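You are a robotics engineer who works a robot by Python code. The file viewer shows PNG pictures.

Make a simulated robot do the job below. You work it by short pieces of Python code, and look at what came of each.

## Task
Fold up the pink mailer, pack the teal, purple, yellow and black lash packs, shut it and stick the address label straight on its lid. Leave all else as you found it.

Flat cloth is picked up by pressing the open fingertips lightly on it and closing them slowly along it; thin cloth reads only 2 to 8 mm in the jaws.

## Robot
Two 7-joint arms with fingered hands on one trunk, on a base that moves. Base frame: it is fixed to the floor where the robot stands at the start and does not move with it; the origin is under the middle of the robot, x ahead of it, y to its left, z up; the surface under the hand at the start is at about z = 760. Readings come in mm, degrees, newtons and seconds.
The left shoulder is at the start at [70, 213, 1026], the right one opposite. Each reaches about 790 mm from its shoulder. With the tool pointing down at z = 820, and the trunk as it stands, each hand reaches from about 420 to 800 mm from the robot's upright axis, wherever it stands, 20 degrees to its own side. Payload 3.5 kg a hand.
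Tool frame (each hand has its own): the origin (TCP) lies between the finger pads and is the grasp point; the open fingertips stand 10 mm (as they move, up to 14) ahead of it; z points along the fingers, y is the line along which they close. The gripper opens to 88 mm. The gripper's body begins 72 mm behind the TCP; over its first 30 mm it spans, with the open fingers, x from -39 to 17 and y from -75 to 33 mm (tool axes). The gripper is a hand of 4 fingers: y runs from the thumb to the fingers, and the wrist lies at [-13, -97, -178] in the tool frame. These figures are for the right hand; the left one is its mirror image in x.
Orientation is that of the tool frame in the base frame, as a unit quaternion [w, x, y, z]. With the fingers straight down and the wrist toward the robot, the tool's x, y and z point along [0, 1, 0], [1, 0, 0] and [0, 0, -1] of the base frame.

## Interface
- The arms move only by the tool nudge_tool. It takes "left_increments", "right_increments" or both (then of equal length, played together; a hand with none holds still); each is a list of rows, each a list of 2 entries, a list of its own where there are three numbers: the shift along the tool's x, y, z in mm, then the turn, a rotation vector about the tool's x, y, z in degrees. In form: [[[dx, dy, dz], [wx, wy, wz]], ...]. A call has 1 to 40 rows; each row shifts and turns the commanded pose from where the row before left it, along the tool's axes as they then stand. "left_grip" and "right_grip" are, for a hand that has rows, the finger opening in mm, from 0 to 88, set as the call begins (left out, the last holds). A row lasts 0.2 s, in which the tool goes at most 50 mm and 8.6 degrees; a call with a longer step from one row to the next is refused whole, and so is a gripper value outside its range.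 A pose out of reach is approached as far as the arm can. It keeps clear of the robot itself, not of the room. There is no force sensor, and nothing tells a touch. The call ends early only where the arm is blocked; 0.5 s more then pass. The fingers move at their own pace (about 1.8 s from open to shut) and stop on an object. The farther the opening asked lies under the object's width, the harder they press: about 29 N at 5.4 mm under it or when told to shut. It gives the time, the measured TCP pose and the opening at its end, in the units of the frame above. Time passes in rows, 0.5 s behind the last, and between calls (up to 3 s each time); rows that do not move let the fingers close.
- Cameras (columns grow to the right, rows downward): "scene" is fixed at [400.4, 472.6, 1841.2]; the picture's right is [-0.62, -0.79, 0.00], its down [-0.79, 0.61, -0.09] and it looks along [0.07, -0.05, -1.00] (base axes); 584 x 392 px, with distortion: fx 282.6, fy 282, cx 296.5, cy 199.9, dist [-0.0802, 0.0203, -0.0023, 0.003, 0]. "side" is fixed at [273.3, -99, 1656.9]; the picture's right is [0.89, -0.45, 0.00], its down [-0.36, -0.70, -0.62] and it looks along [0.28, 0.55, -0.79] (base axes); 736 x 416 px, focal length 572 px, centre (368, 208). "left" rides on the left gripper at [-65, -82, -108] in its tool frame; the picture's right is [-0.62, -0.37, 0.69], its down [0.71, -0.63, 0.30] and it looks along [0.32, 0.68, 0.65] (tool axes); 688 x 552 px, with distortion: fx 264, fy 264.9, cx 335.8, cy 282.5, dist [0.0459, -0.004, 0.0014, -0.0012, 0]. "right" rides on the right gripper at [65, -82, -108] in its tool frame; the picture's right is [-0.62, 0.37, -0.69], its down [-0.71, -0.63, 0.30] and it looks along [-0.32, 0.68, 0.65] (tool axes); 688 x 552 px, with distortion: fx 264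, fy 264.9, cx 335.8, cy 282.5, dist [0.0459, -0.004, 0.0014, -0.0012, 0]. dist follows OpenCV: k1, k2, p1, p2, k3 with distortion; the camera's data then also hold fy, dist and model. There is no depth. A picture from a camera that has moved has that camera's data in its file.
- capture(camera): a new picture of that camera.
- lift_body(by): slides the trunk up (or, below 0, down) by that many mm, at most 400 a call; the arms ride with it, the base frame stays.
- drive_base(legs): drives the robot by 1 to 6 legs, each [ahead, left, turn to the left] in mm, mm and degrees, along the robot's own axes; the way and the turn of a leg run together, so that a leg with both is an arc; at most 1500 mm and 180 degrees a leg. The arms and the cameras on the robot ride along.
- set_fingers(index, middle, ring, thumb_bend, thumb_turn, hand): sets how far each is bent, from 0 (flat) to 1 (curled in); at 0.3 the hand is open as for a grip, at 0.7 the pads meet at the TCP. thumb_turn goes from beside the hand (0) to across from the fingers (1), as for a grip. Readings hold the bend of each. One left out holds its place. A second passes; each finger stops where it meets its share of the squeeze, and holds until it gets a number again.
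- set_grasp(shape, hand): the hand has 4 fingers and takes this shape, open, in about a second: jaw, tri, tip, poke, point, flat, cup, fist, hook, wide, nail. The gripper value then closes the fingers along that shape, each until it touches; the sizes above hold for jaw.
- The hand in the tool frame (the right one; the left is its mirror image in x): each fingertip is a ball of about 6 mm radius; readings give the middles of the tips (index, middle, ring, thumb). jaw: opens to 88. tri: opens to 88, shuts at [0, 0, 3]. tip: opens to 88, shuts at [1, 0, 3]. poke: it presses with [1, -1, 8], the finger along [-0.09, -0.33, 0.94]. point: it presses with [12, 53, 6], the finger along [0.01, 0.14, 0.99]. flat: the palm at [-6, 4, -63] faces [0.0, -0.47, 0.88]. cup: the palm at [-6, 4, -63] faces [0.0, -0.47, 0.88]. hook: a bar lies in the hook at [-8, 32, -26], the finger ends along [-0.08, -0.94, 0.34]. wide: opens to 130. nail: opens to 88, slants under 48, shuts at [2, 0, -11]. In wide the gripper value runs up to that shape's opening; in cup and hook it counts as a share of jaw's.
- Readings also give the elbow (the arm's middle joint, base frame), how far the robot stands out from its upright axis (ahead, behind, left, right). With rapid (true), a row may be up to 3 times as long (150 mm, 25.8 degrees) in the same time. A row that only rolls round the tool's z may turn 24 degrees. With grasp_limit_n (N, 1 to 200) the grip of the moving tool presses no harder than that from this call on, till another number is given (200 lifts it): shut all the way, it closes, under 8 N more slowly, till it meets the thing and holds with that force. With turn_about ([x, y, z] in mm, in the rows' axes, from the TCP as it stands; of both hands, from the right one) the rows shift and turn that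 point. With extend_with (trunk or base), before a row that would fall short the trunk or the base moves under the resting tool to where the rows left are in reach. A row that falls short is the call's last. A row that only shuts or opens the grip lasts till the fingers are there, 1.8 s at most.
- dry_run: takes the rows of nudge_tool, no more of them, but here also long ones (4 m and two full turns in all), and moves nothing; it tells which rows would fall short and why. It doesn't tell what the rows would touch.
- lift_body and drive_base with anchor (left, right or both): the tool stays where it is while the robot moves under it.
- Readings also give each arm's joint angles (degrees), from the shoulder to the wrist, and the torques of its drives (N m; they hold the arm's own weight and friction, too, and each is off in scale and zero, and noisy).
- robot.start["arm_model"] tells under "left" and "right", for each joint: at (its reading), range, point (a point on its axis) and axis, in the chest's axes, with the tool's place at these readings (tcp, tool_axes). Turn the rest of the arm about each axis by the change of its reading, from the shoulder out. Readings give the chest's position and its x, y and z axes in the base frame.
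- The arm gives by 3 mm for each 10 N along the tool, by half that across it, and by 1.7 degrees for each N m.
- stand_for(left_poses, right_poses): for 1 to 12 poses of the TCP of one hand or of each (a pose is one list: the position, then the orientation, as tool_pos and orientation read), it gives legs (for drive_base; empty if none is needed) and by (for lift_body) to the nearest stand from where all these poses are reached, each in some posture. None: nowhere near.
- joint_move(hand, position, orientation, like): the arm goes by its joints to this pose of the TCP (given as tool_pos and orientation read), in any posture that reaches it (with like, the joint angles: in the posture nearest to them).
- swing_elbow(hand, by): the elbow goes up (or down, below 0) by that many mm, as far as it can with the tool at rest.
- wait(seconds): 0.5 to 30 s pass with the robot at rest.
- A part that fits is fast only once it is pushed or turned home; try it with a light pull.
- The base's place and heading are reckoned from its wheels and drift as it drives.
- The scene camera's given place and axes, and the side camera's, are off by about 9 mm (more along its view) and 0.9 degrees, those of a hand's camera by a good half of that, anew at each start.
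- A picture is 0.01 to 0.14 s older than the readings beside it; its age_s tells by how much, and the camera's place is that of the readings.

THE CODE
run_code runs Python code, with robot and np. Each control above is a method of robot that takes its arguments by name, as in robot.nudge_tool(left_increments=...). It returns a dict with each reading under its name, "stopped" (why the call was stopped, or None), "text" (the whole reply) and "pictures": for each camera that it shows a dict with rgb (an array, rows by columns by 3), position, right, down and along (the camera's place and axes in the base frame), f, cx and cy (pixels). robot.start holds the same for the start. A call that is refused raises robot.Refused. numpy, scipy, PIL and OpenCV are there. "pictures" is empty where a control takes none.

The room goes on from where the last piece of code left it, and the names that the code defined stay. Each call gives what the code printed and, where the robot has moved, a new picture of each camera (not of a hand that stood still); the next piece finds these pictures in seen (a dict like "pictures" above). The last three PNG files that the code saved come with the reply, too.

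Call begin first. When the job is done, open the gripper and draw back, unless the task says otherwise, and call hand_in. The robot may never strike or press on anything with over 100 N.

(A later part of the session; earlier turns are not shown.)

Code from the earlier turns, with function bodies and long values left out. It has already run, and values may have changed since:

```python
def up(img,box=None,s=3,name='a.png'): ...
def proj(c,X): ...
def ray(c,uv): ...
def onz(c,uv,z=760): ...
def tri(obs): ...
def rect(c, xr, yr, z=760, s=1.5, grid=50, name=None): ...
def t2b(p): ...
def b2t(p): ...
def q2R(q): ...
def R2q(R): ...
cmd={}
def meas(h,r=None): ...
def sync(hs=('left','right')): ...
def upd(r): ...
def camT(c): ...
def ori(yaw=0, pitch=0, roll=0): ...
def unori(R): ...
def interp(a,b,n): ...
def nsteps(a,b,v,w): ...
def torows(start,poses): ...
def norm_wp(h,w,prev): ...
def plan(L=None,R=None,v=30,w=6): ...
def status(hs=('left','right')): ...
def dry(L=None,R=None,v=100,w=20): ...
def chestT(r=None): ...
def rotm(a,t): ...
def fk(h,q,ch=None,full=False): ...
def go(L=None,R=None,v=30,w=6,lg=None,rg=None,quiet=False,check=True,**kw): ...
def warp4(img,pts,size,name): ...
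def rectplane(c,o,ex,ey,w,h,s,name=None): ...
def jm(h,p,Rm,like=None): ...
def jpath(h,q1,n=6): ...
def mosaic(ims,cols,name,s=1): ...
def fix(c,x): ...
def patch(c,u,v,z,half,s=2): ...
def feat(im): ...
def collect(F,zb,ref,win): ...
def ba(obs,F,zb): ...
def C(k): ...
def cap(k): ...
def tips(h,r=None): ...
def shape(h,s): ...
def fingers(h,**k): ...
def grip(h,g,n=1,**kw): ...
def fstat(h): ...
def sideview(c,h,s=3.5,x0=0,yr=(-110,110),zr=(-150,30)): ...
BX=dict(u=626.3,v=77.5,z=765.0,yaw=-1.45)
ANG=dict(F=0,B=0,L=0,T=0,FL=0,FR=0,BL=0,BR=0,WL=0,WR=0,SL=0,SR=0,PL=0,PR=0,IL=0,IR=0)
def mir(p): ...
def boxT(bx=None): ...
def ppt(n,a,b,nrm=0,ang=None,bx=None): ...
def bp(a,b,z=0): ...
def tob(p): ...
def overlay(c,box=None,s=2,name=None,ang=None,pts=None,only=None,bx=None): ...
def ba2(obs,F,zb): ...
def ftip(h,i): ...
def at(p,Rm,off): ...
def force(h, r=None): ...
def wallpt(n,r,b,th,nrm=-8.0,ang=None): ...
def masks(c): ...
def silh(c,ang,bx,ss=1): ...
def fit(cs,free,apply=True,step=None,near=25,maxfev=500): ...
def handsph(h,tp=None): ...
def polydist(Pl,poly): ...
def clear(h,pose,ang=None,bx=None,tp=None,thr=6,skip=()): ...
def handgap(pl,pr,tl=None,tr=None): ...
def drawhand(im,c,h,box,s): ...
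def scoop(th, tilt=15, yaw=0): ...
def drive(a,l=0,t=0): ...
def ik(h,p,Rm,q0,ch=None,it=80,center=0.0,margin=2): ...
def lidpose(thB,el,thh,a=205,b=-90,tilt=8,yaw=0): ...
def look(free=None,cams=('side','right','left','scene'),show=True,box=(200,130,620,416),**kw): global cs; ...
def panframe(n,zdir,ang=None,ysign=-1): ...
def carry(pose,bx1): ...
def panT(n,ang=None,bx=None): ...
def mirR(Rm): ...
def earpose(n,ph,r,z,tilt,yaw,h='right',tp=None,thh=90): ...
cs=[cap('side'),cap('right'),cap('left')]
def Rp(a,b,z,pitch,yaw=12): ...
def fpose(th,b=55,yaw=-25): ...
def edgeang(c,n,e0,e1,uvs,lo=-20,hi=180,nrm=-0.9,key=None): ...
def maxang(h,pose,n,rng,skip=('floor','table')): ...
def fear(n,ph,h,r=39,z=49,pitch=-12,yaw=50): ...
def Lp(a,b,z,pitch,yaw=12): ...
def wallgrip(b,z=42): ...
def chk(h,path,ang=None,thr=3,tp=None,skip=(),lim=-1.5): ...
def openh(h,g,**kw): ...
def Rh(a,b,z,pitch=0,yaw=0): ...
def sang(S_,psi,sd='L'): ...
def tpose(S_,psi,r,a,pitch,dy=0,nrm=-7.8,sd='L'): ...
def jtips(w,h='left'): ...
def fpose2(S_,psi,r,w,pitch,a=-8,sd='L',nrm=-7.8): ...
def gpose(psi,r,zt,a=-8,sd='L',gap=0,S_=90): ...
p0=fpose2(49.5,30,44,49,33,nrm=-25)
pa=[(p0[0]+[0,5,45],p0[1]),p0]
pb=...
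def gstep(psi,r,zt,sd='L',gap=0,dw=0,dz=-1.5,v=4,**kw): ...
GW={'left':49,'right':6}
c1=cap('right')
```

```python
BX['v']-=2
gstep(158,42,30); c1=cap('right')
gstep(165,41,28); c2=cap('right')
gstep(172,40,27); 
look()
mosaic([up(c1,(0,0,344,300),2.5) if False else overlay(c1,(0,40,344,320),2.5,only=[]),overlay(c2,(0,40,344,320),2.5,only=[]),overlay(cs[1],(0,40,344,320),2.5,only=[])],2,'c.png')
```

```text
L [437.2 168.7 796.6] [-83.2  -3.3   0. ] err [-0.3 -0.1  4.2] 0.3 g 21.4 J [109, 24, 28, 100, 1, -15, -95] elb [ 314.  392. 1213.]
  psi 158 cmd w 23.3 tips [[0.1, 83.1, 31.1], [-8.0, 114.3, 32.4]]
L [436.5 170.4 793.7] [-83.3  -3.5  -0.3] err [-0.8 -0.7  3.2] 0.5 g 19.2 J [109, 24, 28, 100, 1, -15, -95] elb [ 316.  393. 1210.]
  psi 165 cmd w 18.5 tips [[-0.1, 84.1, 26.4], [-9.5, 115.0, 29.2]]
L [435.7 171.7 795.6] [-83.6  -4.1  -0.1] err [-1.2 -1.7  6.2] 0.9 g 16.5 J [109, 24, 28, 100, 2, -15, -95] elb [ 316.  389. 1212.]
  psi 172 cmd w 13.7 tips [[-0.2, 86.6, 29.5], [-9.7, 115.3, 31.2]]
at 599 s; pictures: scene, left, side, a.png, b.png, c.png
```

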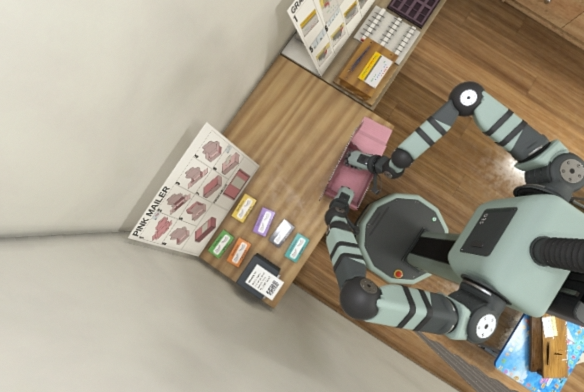

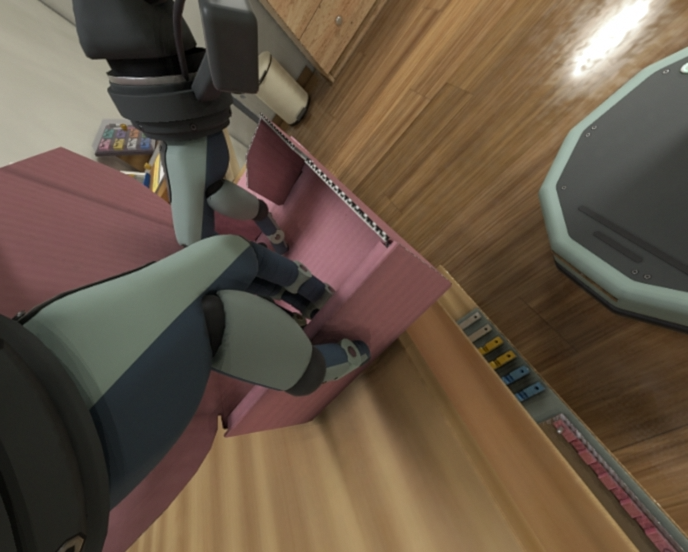

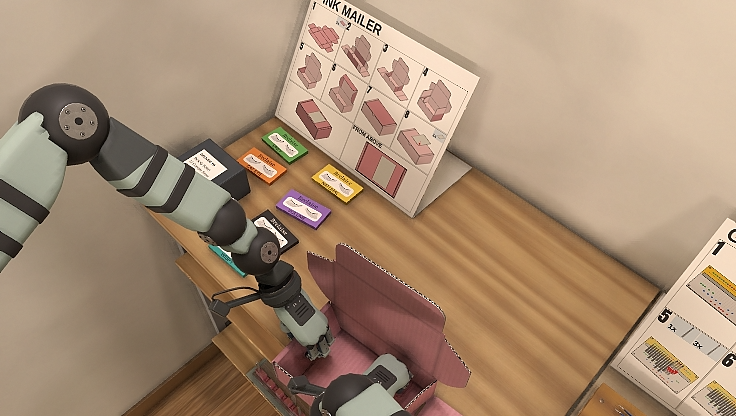

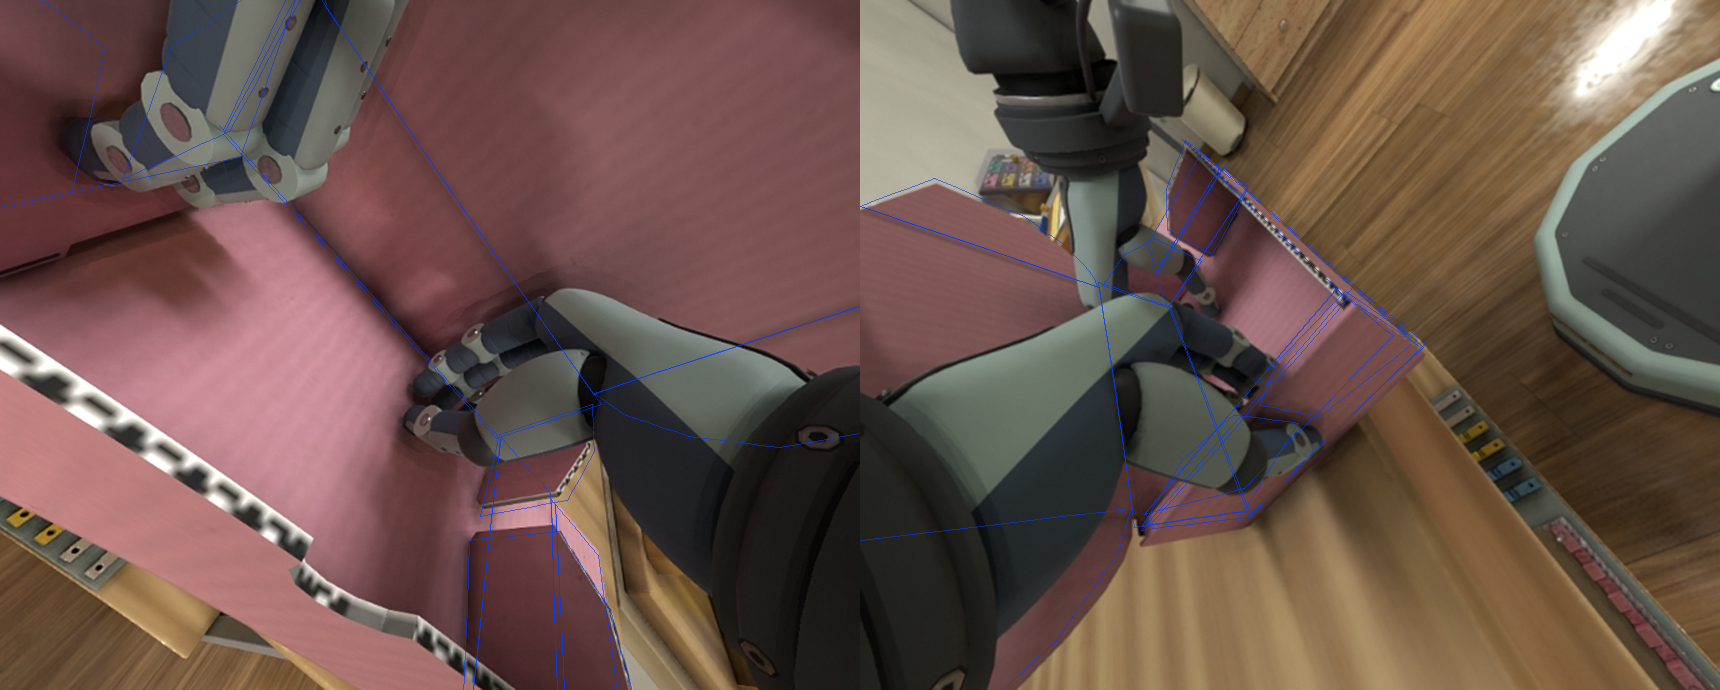

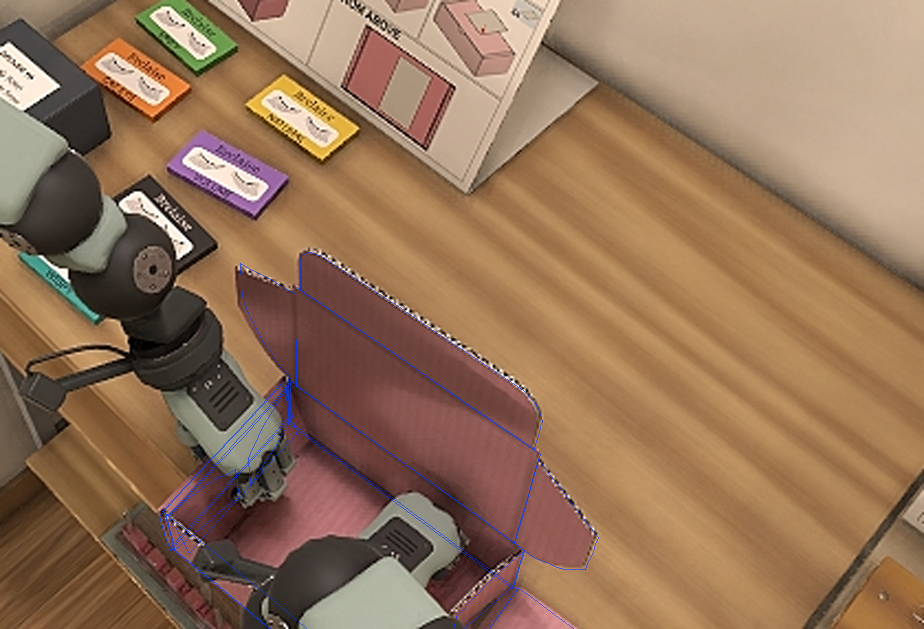

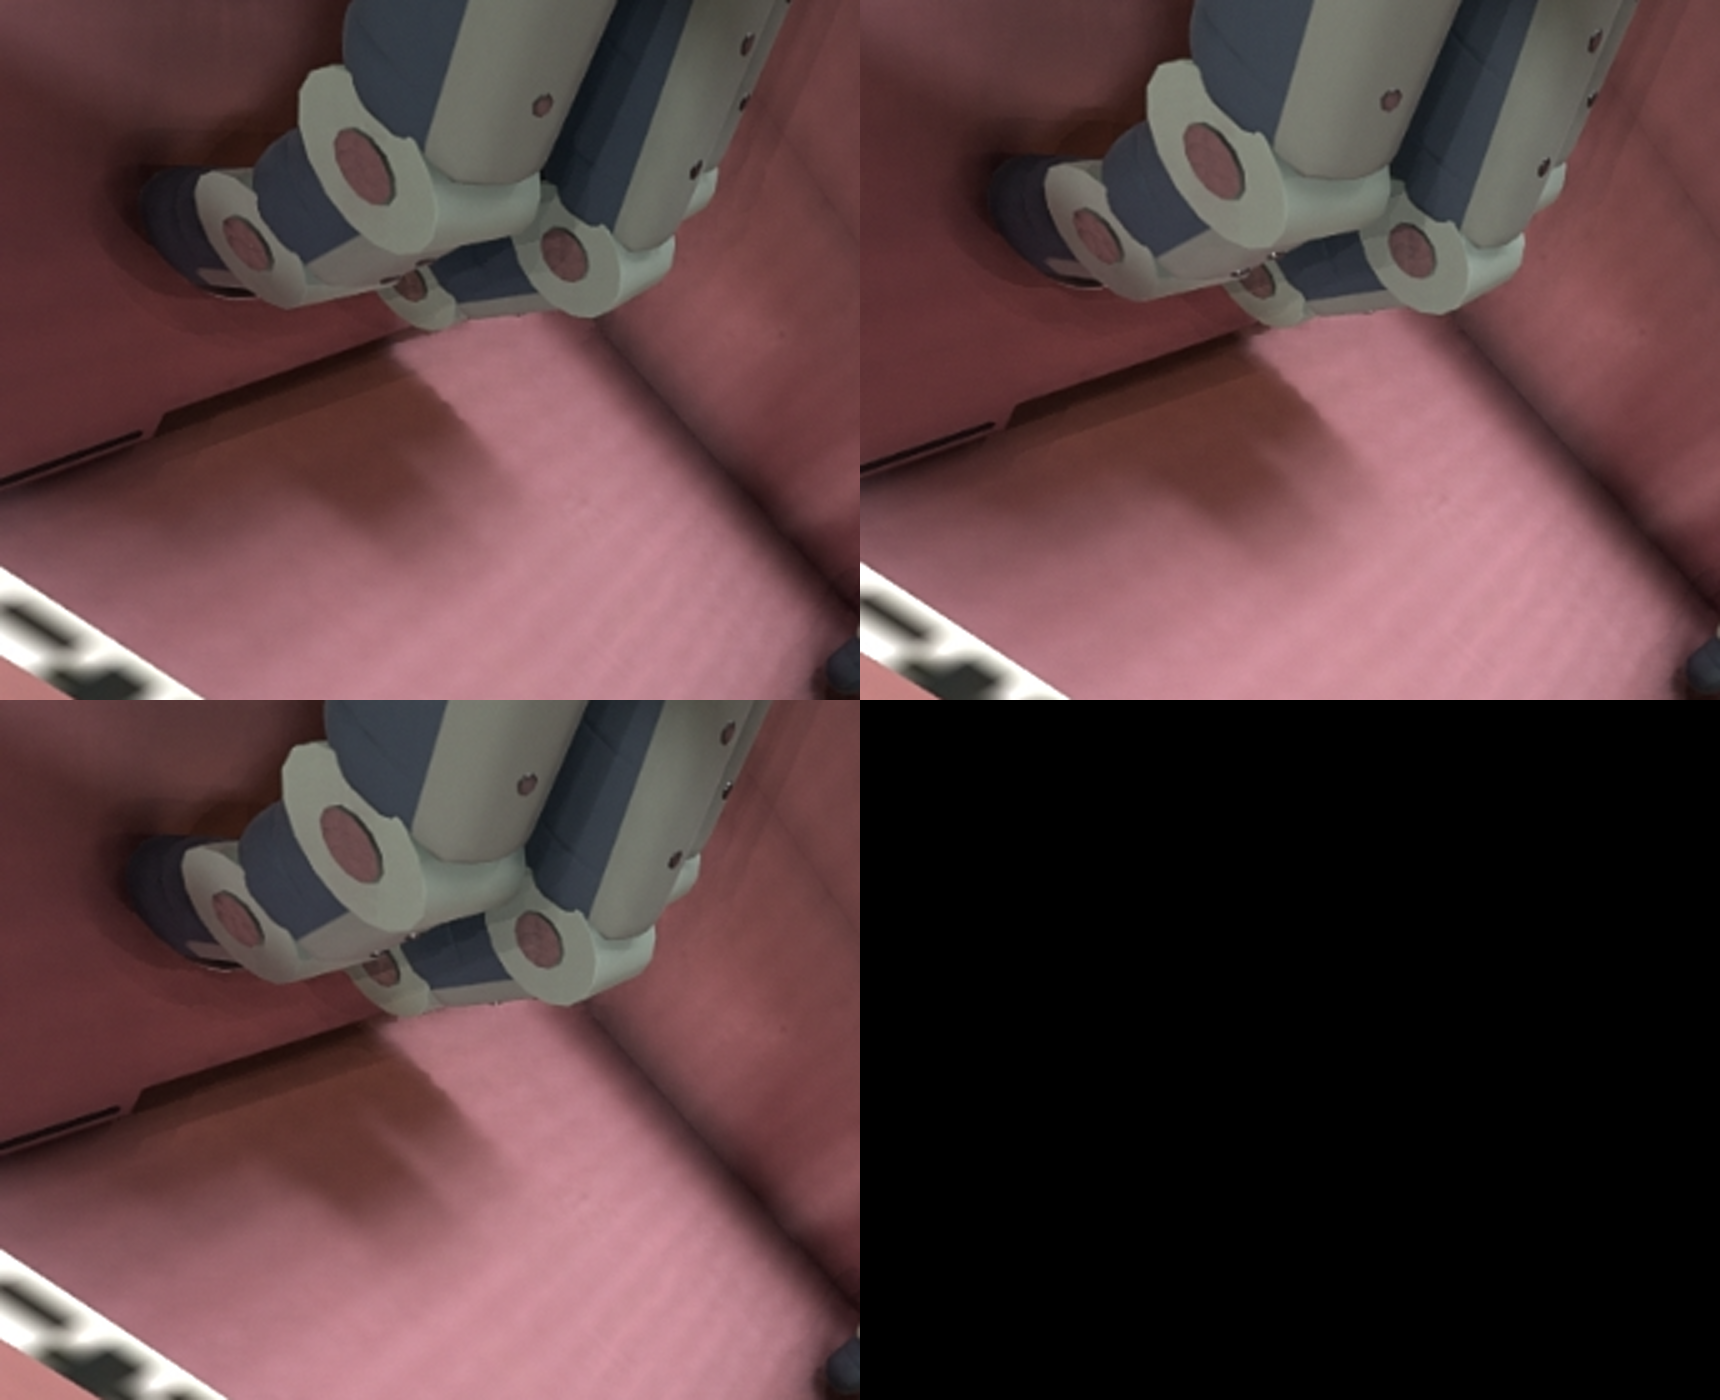

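```python
BX['v']+=1
p=cmd['left']; go(L=[(p[0]+[0,1,6],p[1])],v=2)
c1=cap('right'); print([tob(t).round(1).tolist() for t in tips('left')])
p=cmd['left']; go(L=[(p[0]+[0,2,2],p[1])],v=1,lg=9.5); GW['left']=9.5
print([tob(t).round(1).tolist() for t in tips('left')], force('left'))
look()
mosaic([overlay(c1,(0,40,344,320),2.5,only=[]),overlay(cs[1],(0,40,344,320),2.5,only=[])],2,'b.png')
```

```text
L [436.  172.4 797. ] [-83.5  -4.4  -0.3] err [-1.  -2.   1.6] 0.7 g 15.8 J [110, 24, 28, 100, 2, -15, -95] elb [ 316.  392. 1216.]
[[-15.0, 85.5, 29.7], [-0.4, 86.3, 29.9], [14.3, 86.6, 32.6], [-9.5, 115.0, 32.7]]
L [436.9 176.  801.5] [-83.5  -4.5  -0.3] err [-0.  -0.4  4.1] 0.6 g 10.7 J [111, 24, 28, 101, 2, -16, -95] elb [ 313.  393. 1220.]
[[-13.0, 94.4, 34.4], [1.2, 94.5, 35.3], [15.1, 94.1, 37.5], [-7.6, 114.2, 37.3]] [19.16 -0.14  3.04 -1.47 -0.65 -0.23  0.14]
at 602 s; pictures: scene, left, side, a.png, b.png
```

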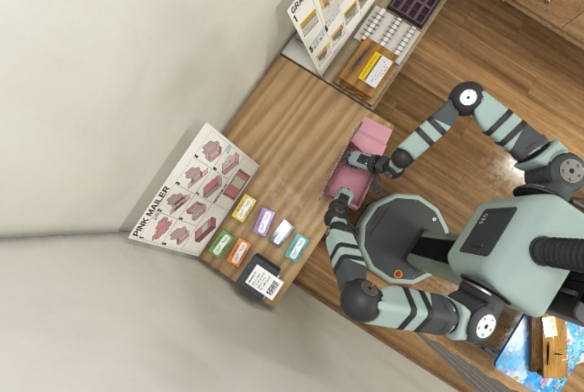

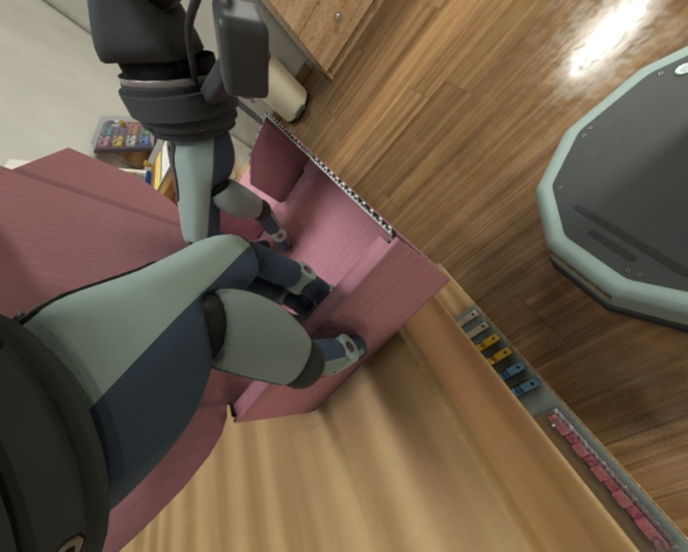

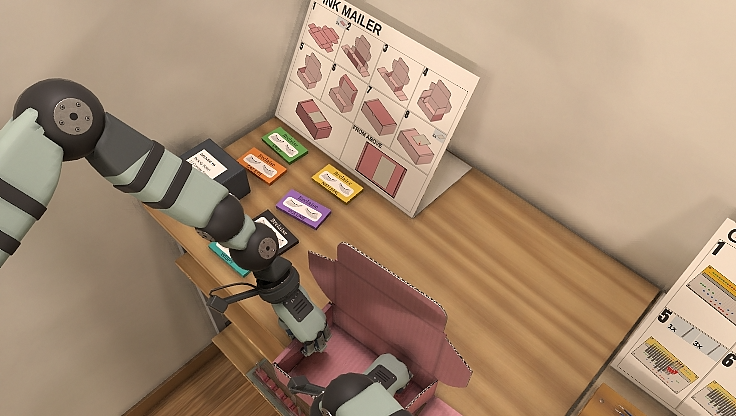

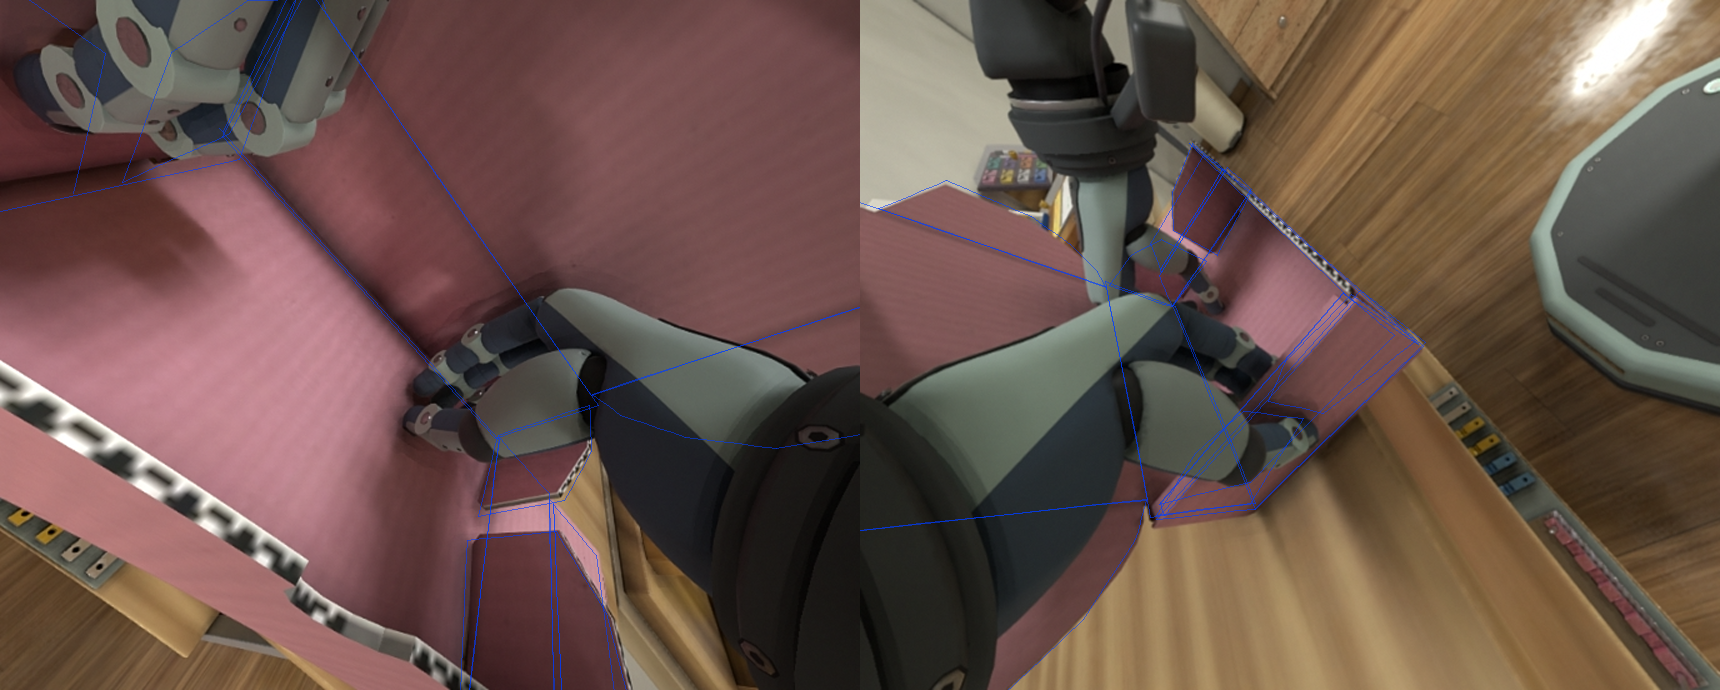

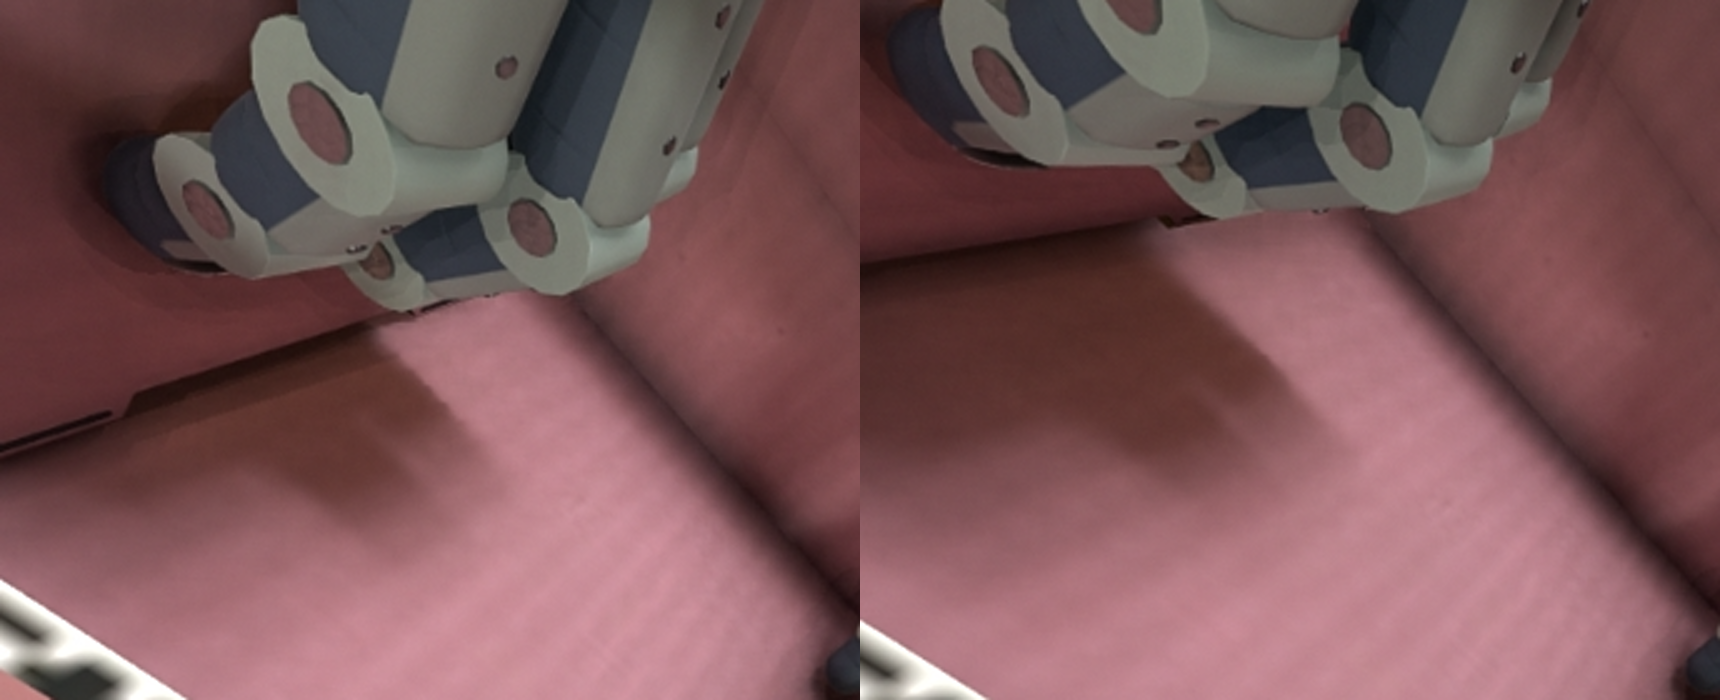

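```python
p=cmd['left']; go(L=[(p[0]+[0,1,0],p[1])],v=1,lg=5); GW['left']=5
c1=cap('right'); print([tob(t).round(1).tolist() for t in tips('left')], force('left'))
p=cmd['left']; go(L=[(p[0]+[0,0,-5],p[1])],v=1.5)
print([tob(t).round(1).tolist() for t in tips('left')], force('left'))
ANG.update(sang(90,180))
look()
mosaic([overlay(c1,(0,40,344,320),2.5,only=[]),overlay(cs[1],(0,40,344,320),2.5,only=[])],2,'b.png')
```

```text
L [436.3 176.9 801.1] [-83.6  -4.5  -0.3] err [-0.6 -0.5  3.7] 0.7 g 7.5 J [111, 24, 28, 101, 2, -16, -95] elb [ 315.  392. 1220.]
[[-11.6, 96.8, 34.4], [0.4, 96.5, 35.3], [14.6, 96.4, 36.9], [-7.8, 113.4, 36.6]] [18.96  0.36  2.64 -1.77 -0.41  0.15  0.12]
L [436.5 175.6 800.1] [-83.6  -4.6  -0.2] err [-0.4 -1.9  7.7] 0.6 g 7.8 J [110, 24, 28, 100, 2, -16, -95] elb [ 316.  390. 1216.]
[[-12.9, 96.6, 33.8], [0.5, 95.2, 34.3], [14.7, 95.1, 35.9], [-9.2, 111.9, 35.7]] [14.7  -0.62  0.92 -1.56  0.31  0.35  0.02]
at 604 s; pictures: scene, side, a.png, b.png
```

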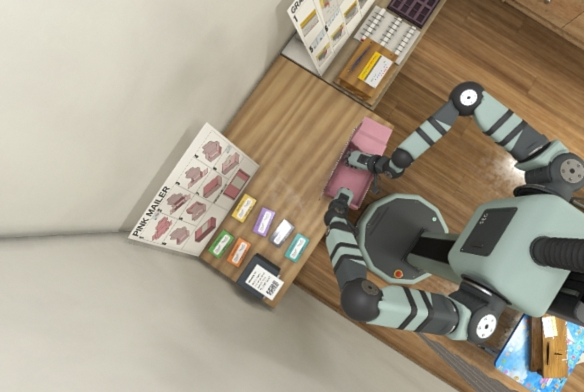

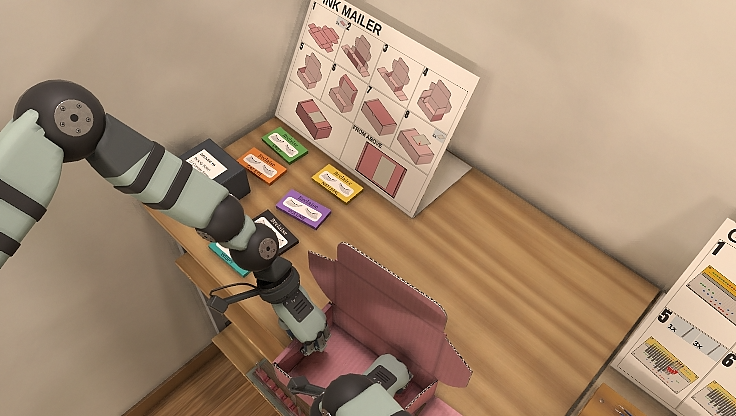

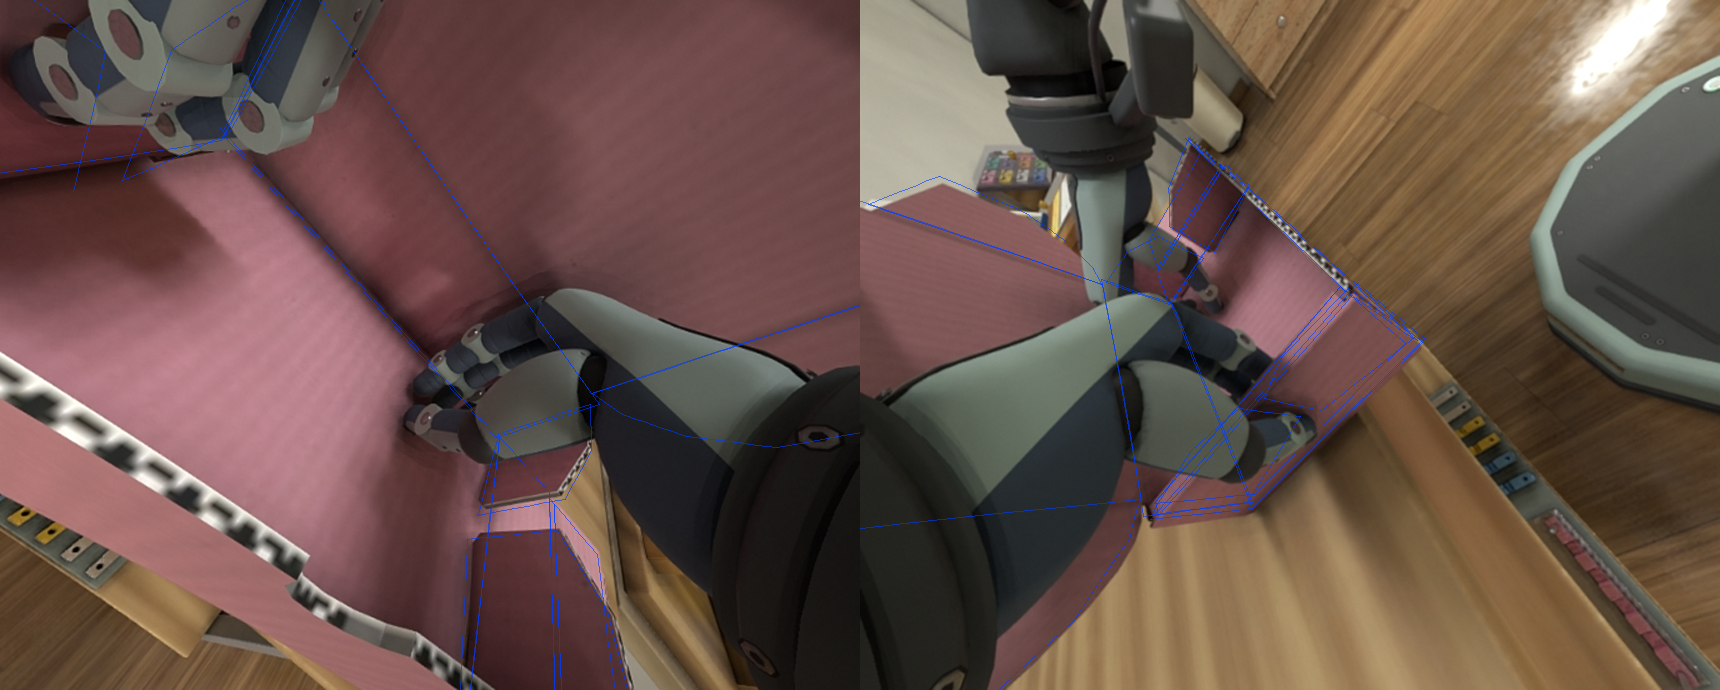

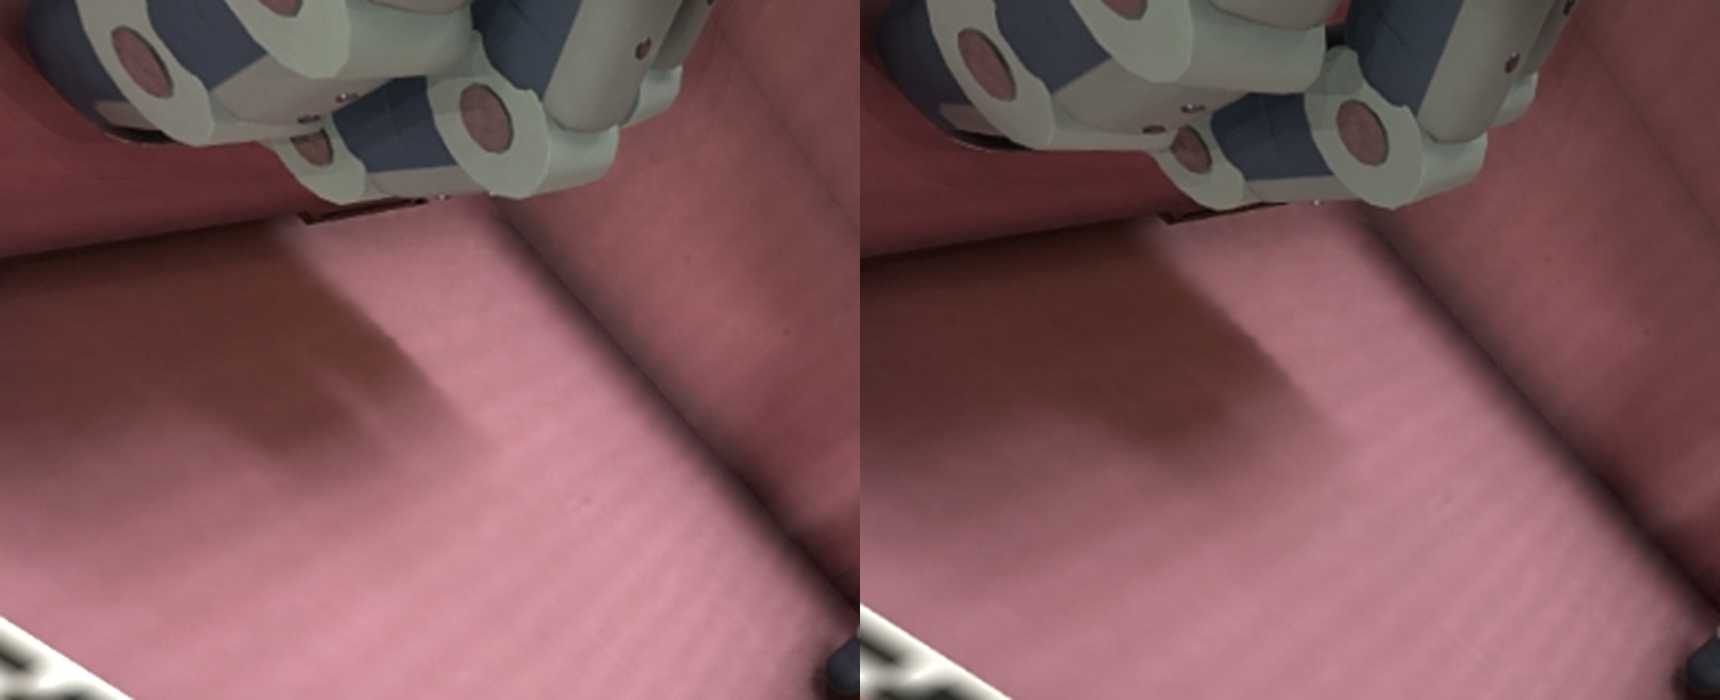

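```python
p=cmd['left']; go(L=[(p[0]+[0,-1,3],p[1])],v=1.5,lg=16); GW['left']=16
c1=cap('right'); print([tob(t).round(1).tolist() for t in tips('left')], force('left'))
grip('left',30,3); GW['left']=30
look()
mosaic([overlay(c1,(0,40,344,320),2.5,only=[]),overlay(cs[1],(0,40,344,320),2.5,only=[])],2,'b.png')
```

```text
L [435.7 175.  796.9] [-83.5  -4.8  -0.4] err [-1.2 -1.4  1.5] 0.5 g 17.4 J [110, 24, 28, 100, 2, -15, -95] elb [ 317.  390. 1219.]
[[-13.8, 89.0, 29.9], [-0.5, 91.2, 29.8], [13.3, 90.0, 32.8], [-8.2, 118.1, 32.8]] [ 1.82e+01 -7.60e-01  3.12e+00 -1.53e+00 -6.80e-01 -1.00e-02  1.00e-01]
at 607 s; pictures: scene, left, side, a.png, b.png
```

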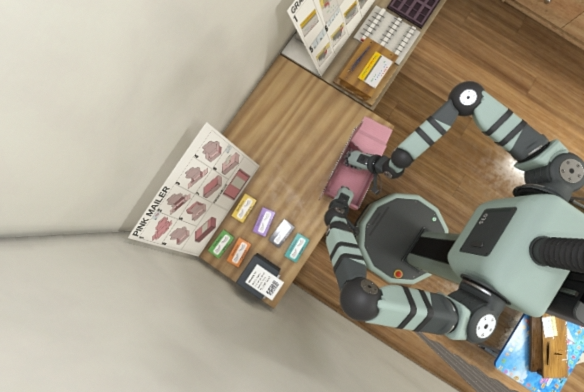

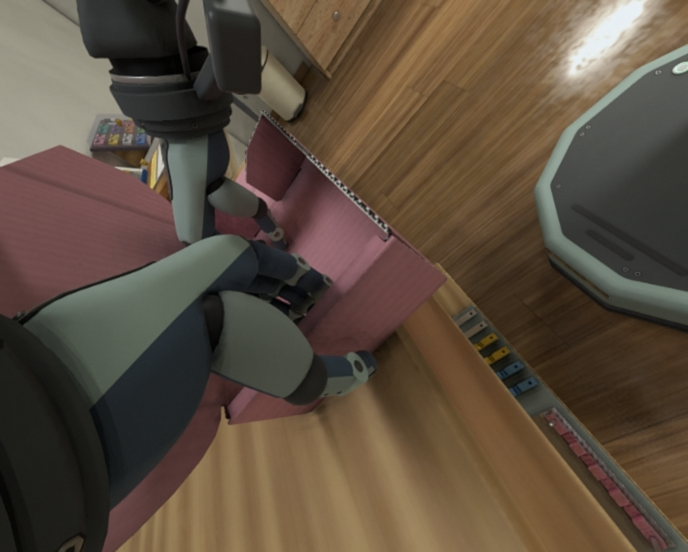

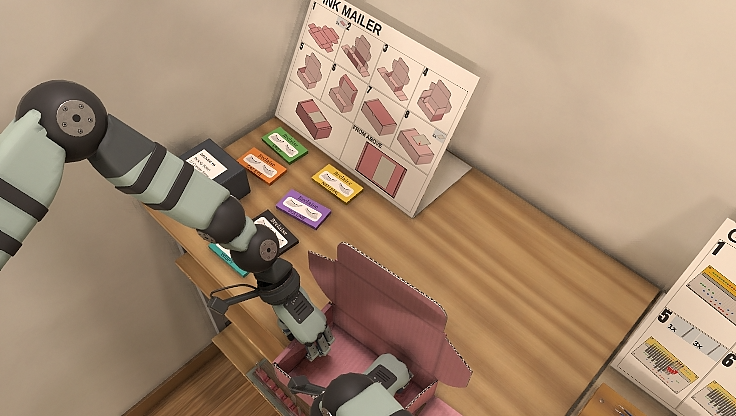

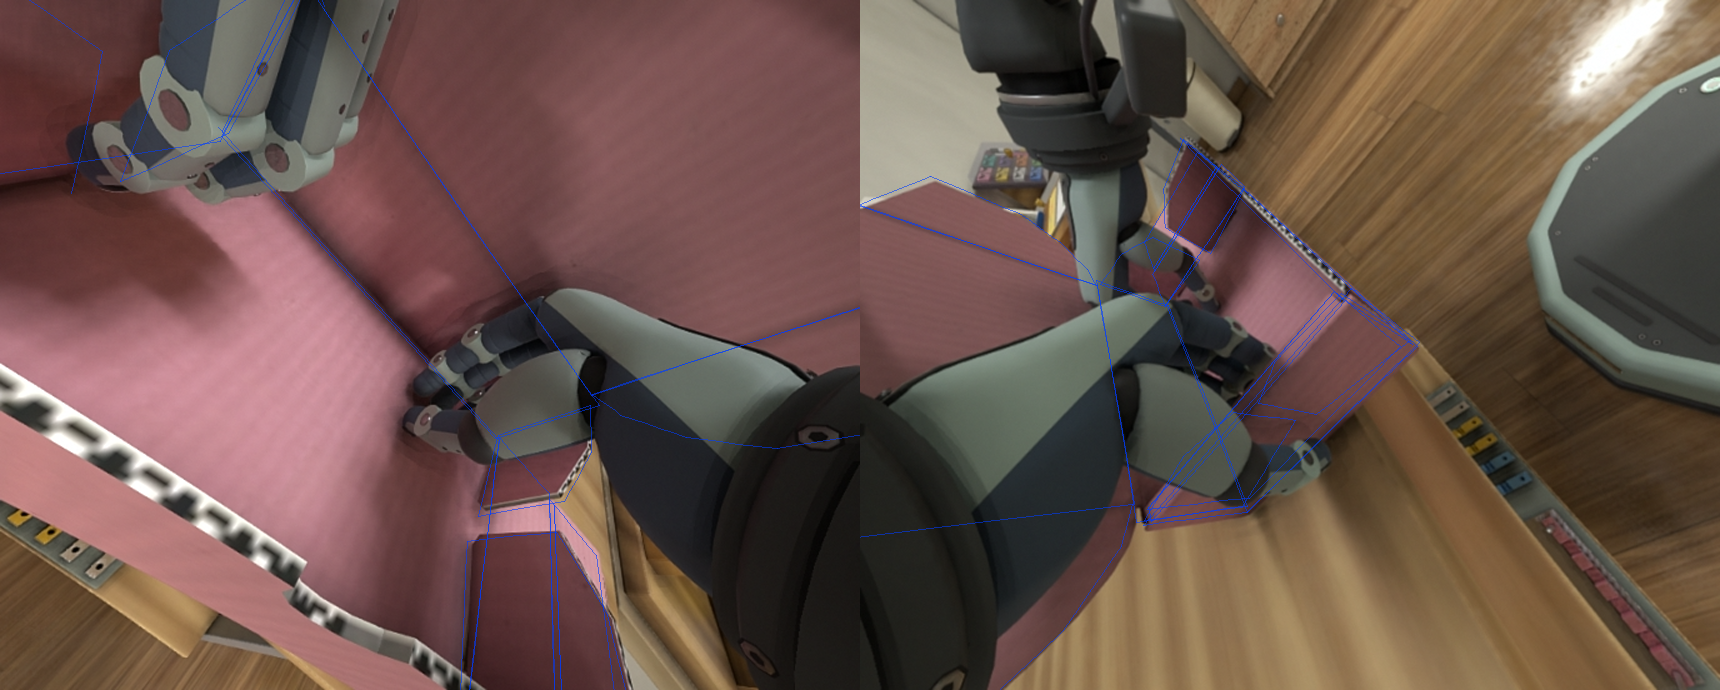

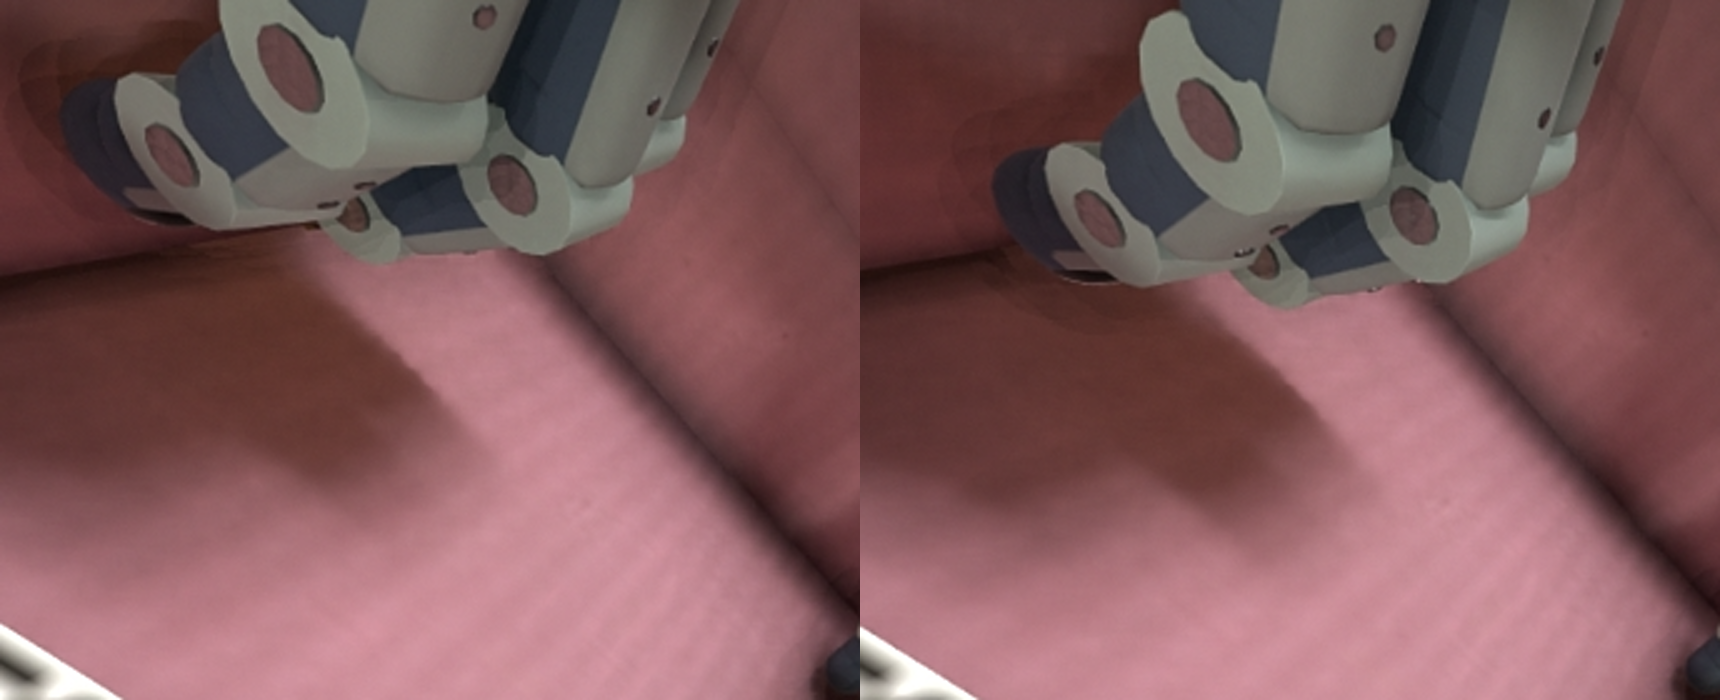

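```python
go(R=[Rp(20,-45,14,7,0),Rp(10,-45,40,7,0),Rp(0,-50,125,7,0)],v=12,w=4)
look(['u','v','yaw'],show=False); print(BX)
def sidegrip(sd,z=33,a=-8,pitch=0):
    sg=1 if sd=='L' else -1
    return at(bp(a,sg*105.7,z),ori(BX['yaw']-sg*90,pitch),np.array([0,0,3.]))
go(L=[sidegrip('L')],v=3,w=3)
look()
```

```text
R [462.8  29.5 892.4] [6.2 7.  0.3] err [0.5 0.8 1.4] 0.7 g 6.7 J [105, 18, 69, 118, 70, 39, 3] elb [ 334. -206. 1208.]
fit {'u': 458.2, 'v': 74.2, 'yaw': 6.9}
{'u': np.float64(458.23988053890275), 'v': np.float64(74.19545591090622), 'z': 763.0, 'yaw': np.float64(6.905975816989068)}
L [436.5 176.3 801. ] [-83.3  -0.3  -0.2] err [-1.1 -1.8  2. ] 0.4 g 31.3 J [110, 27, 27, 101, -2, -16, -97] elb [ 308.  406. 1215.]
at 611 s; pictures: scene, right, left, side, a.png, b.png
```

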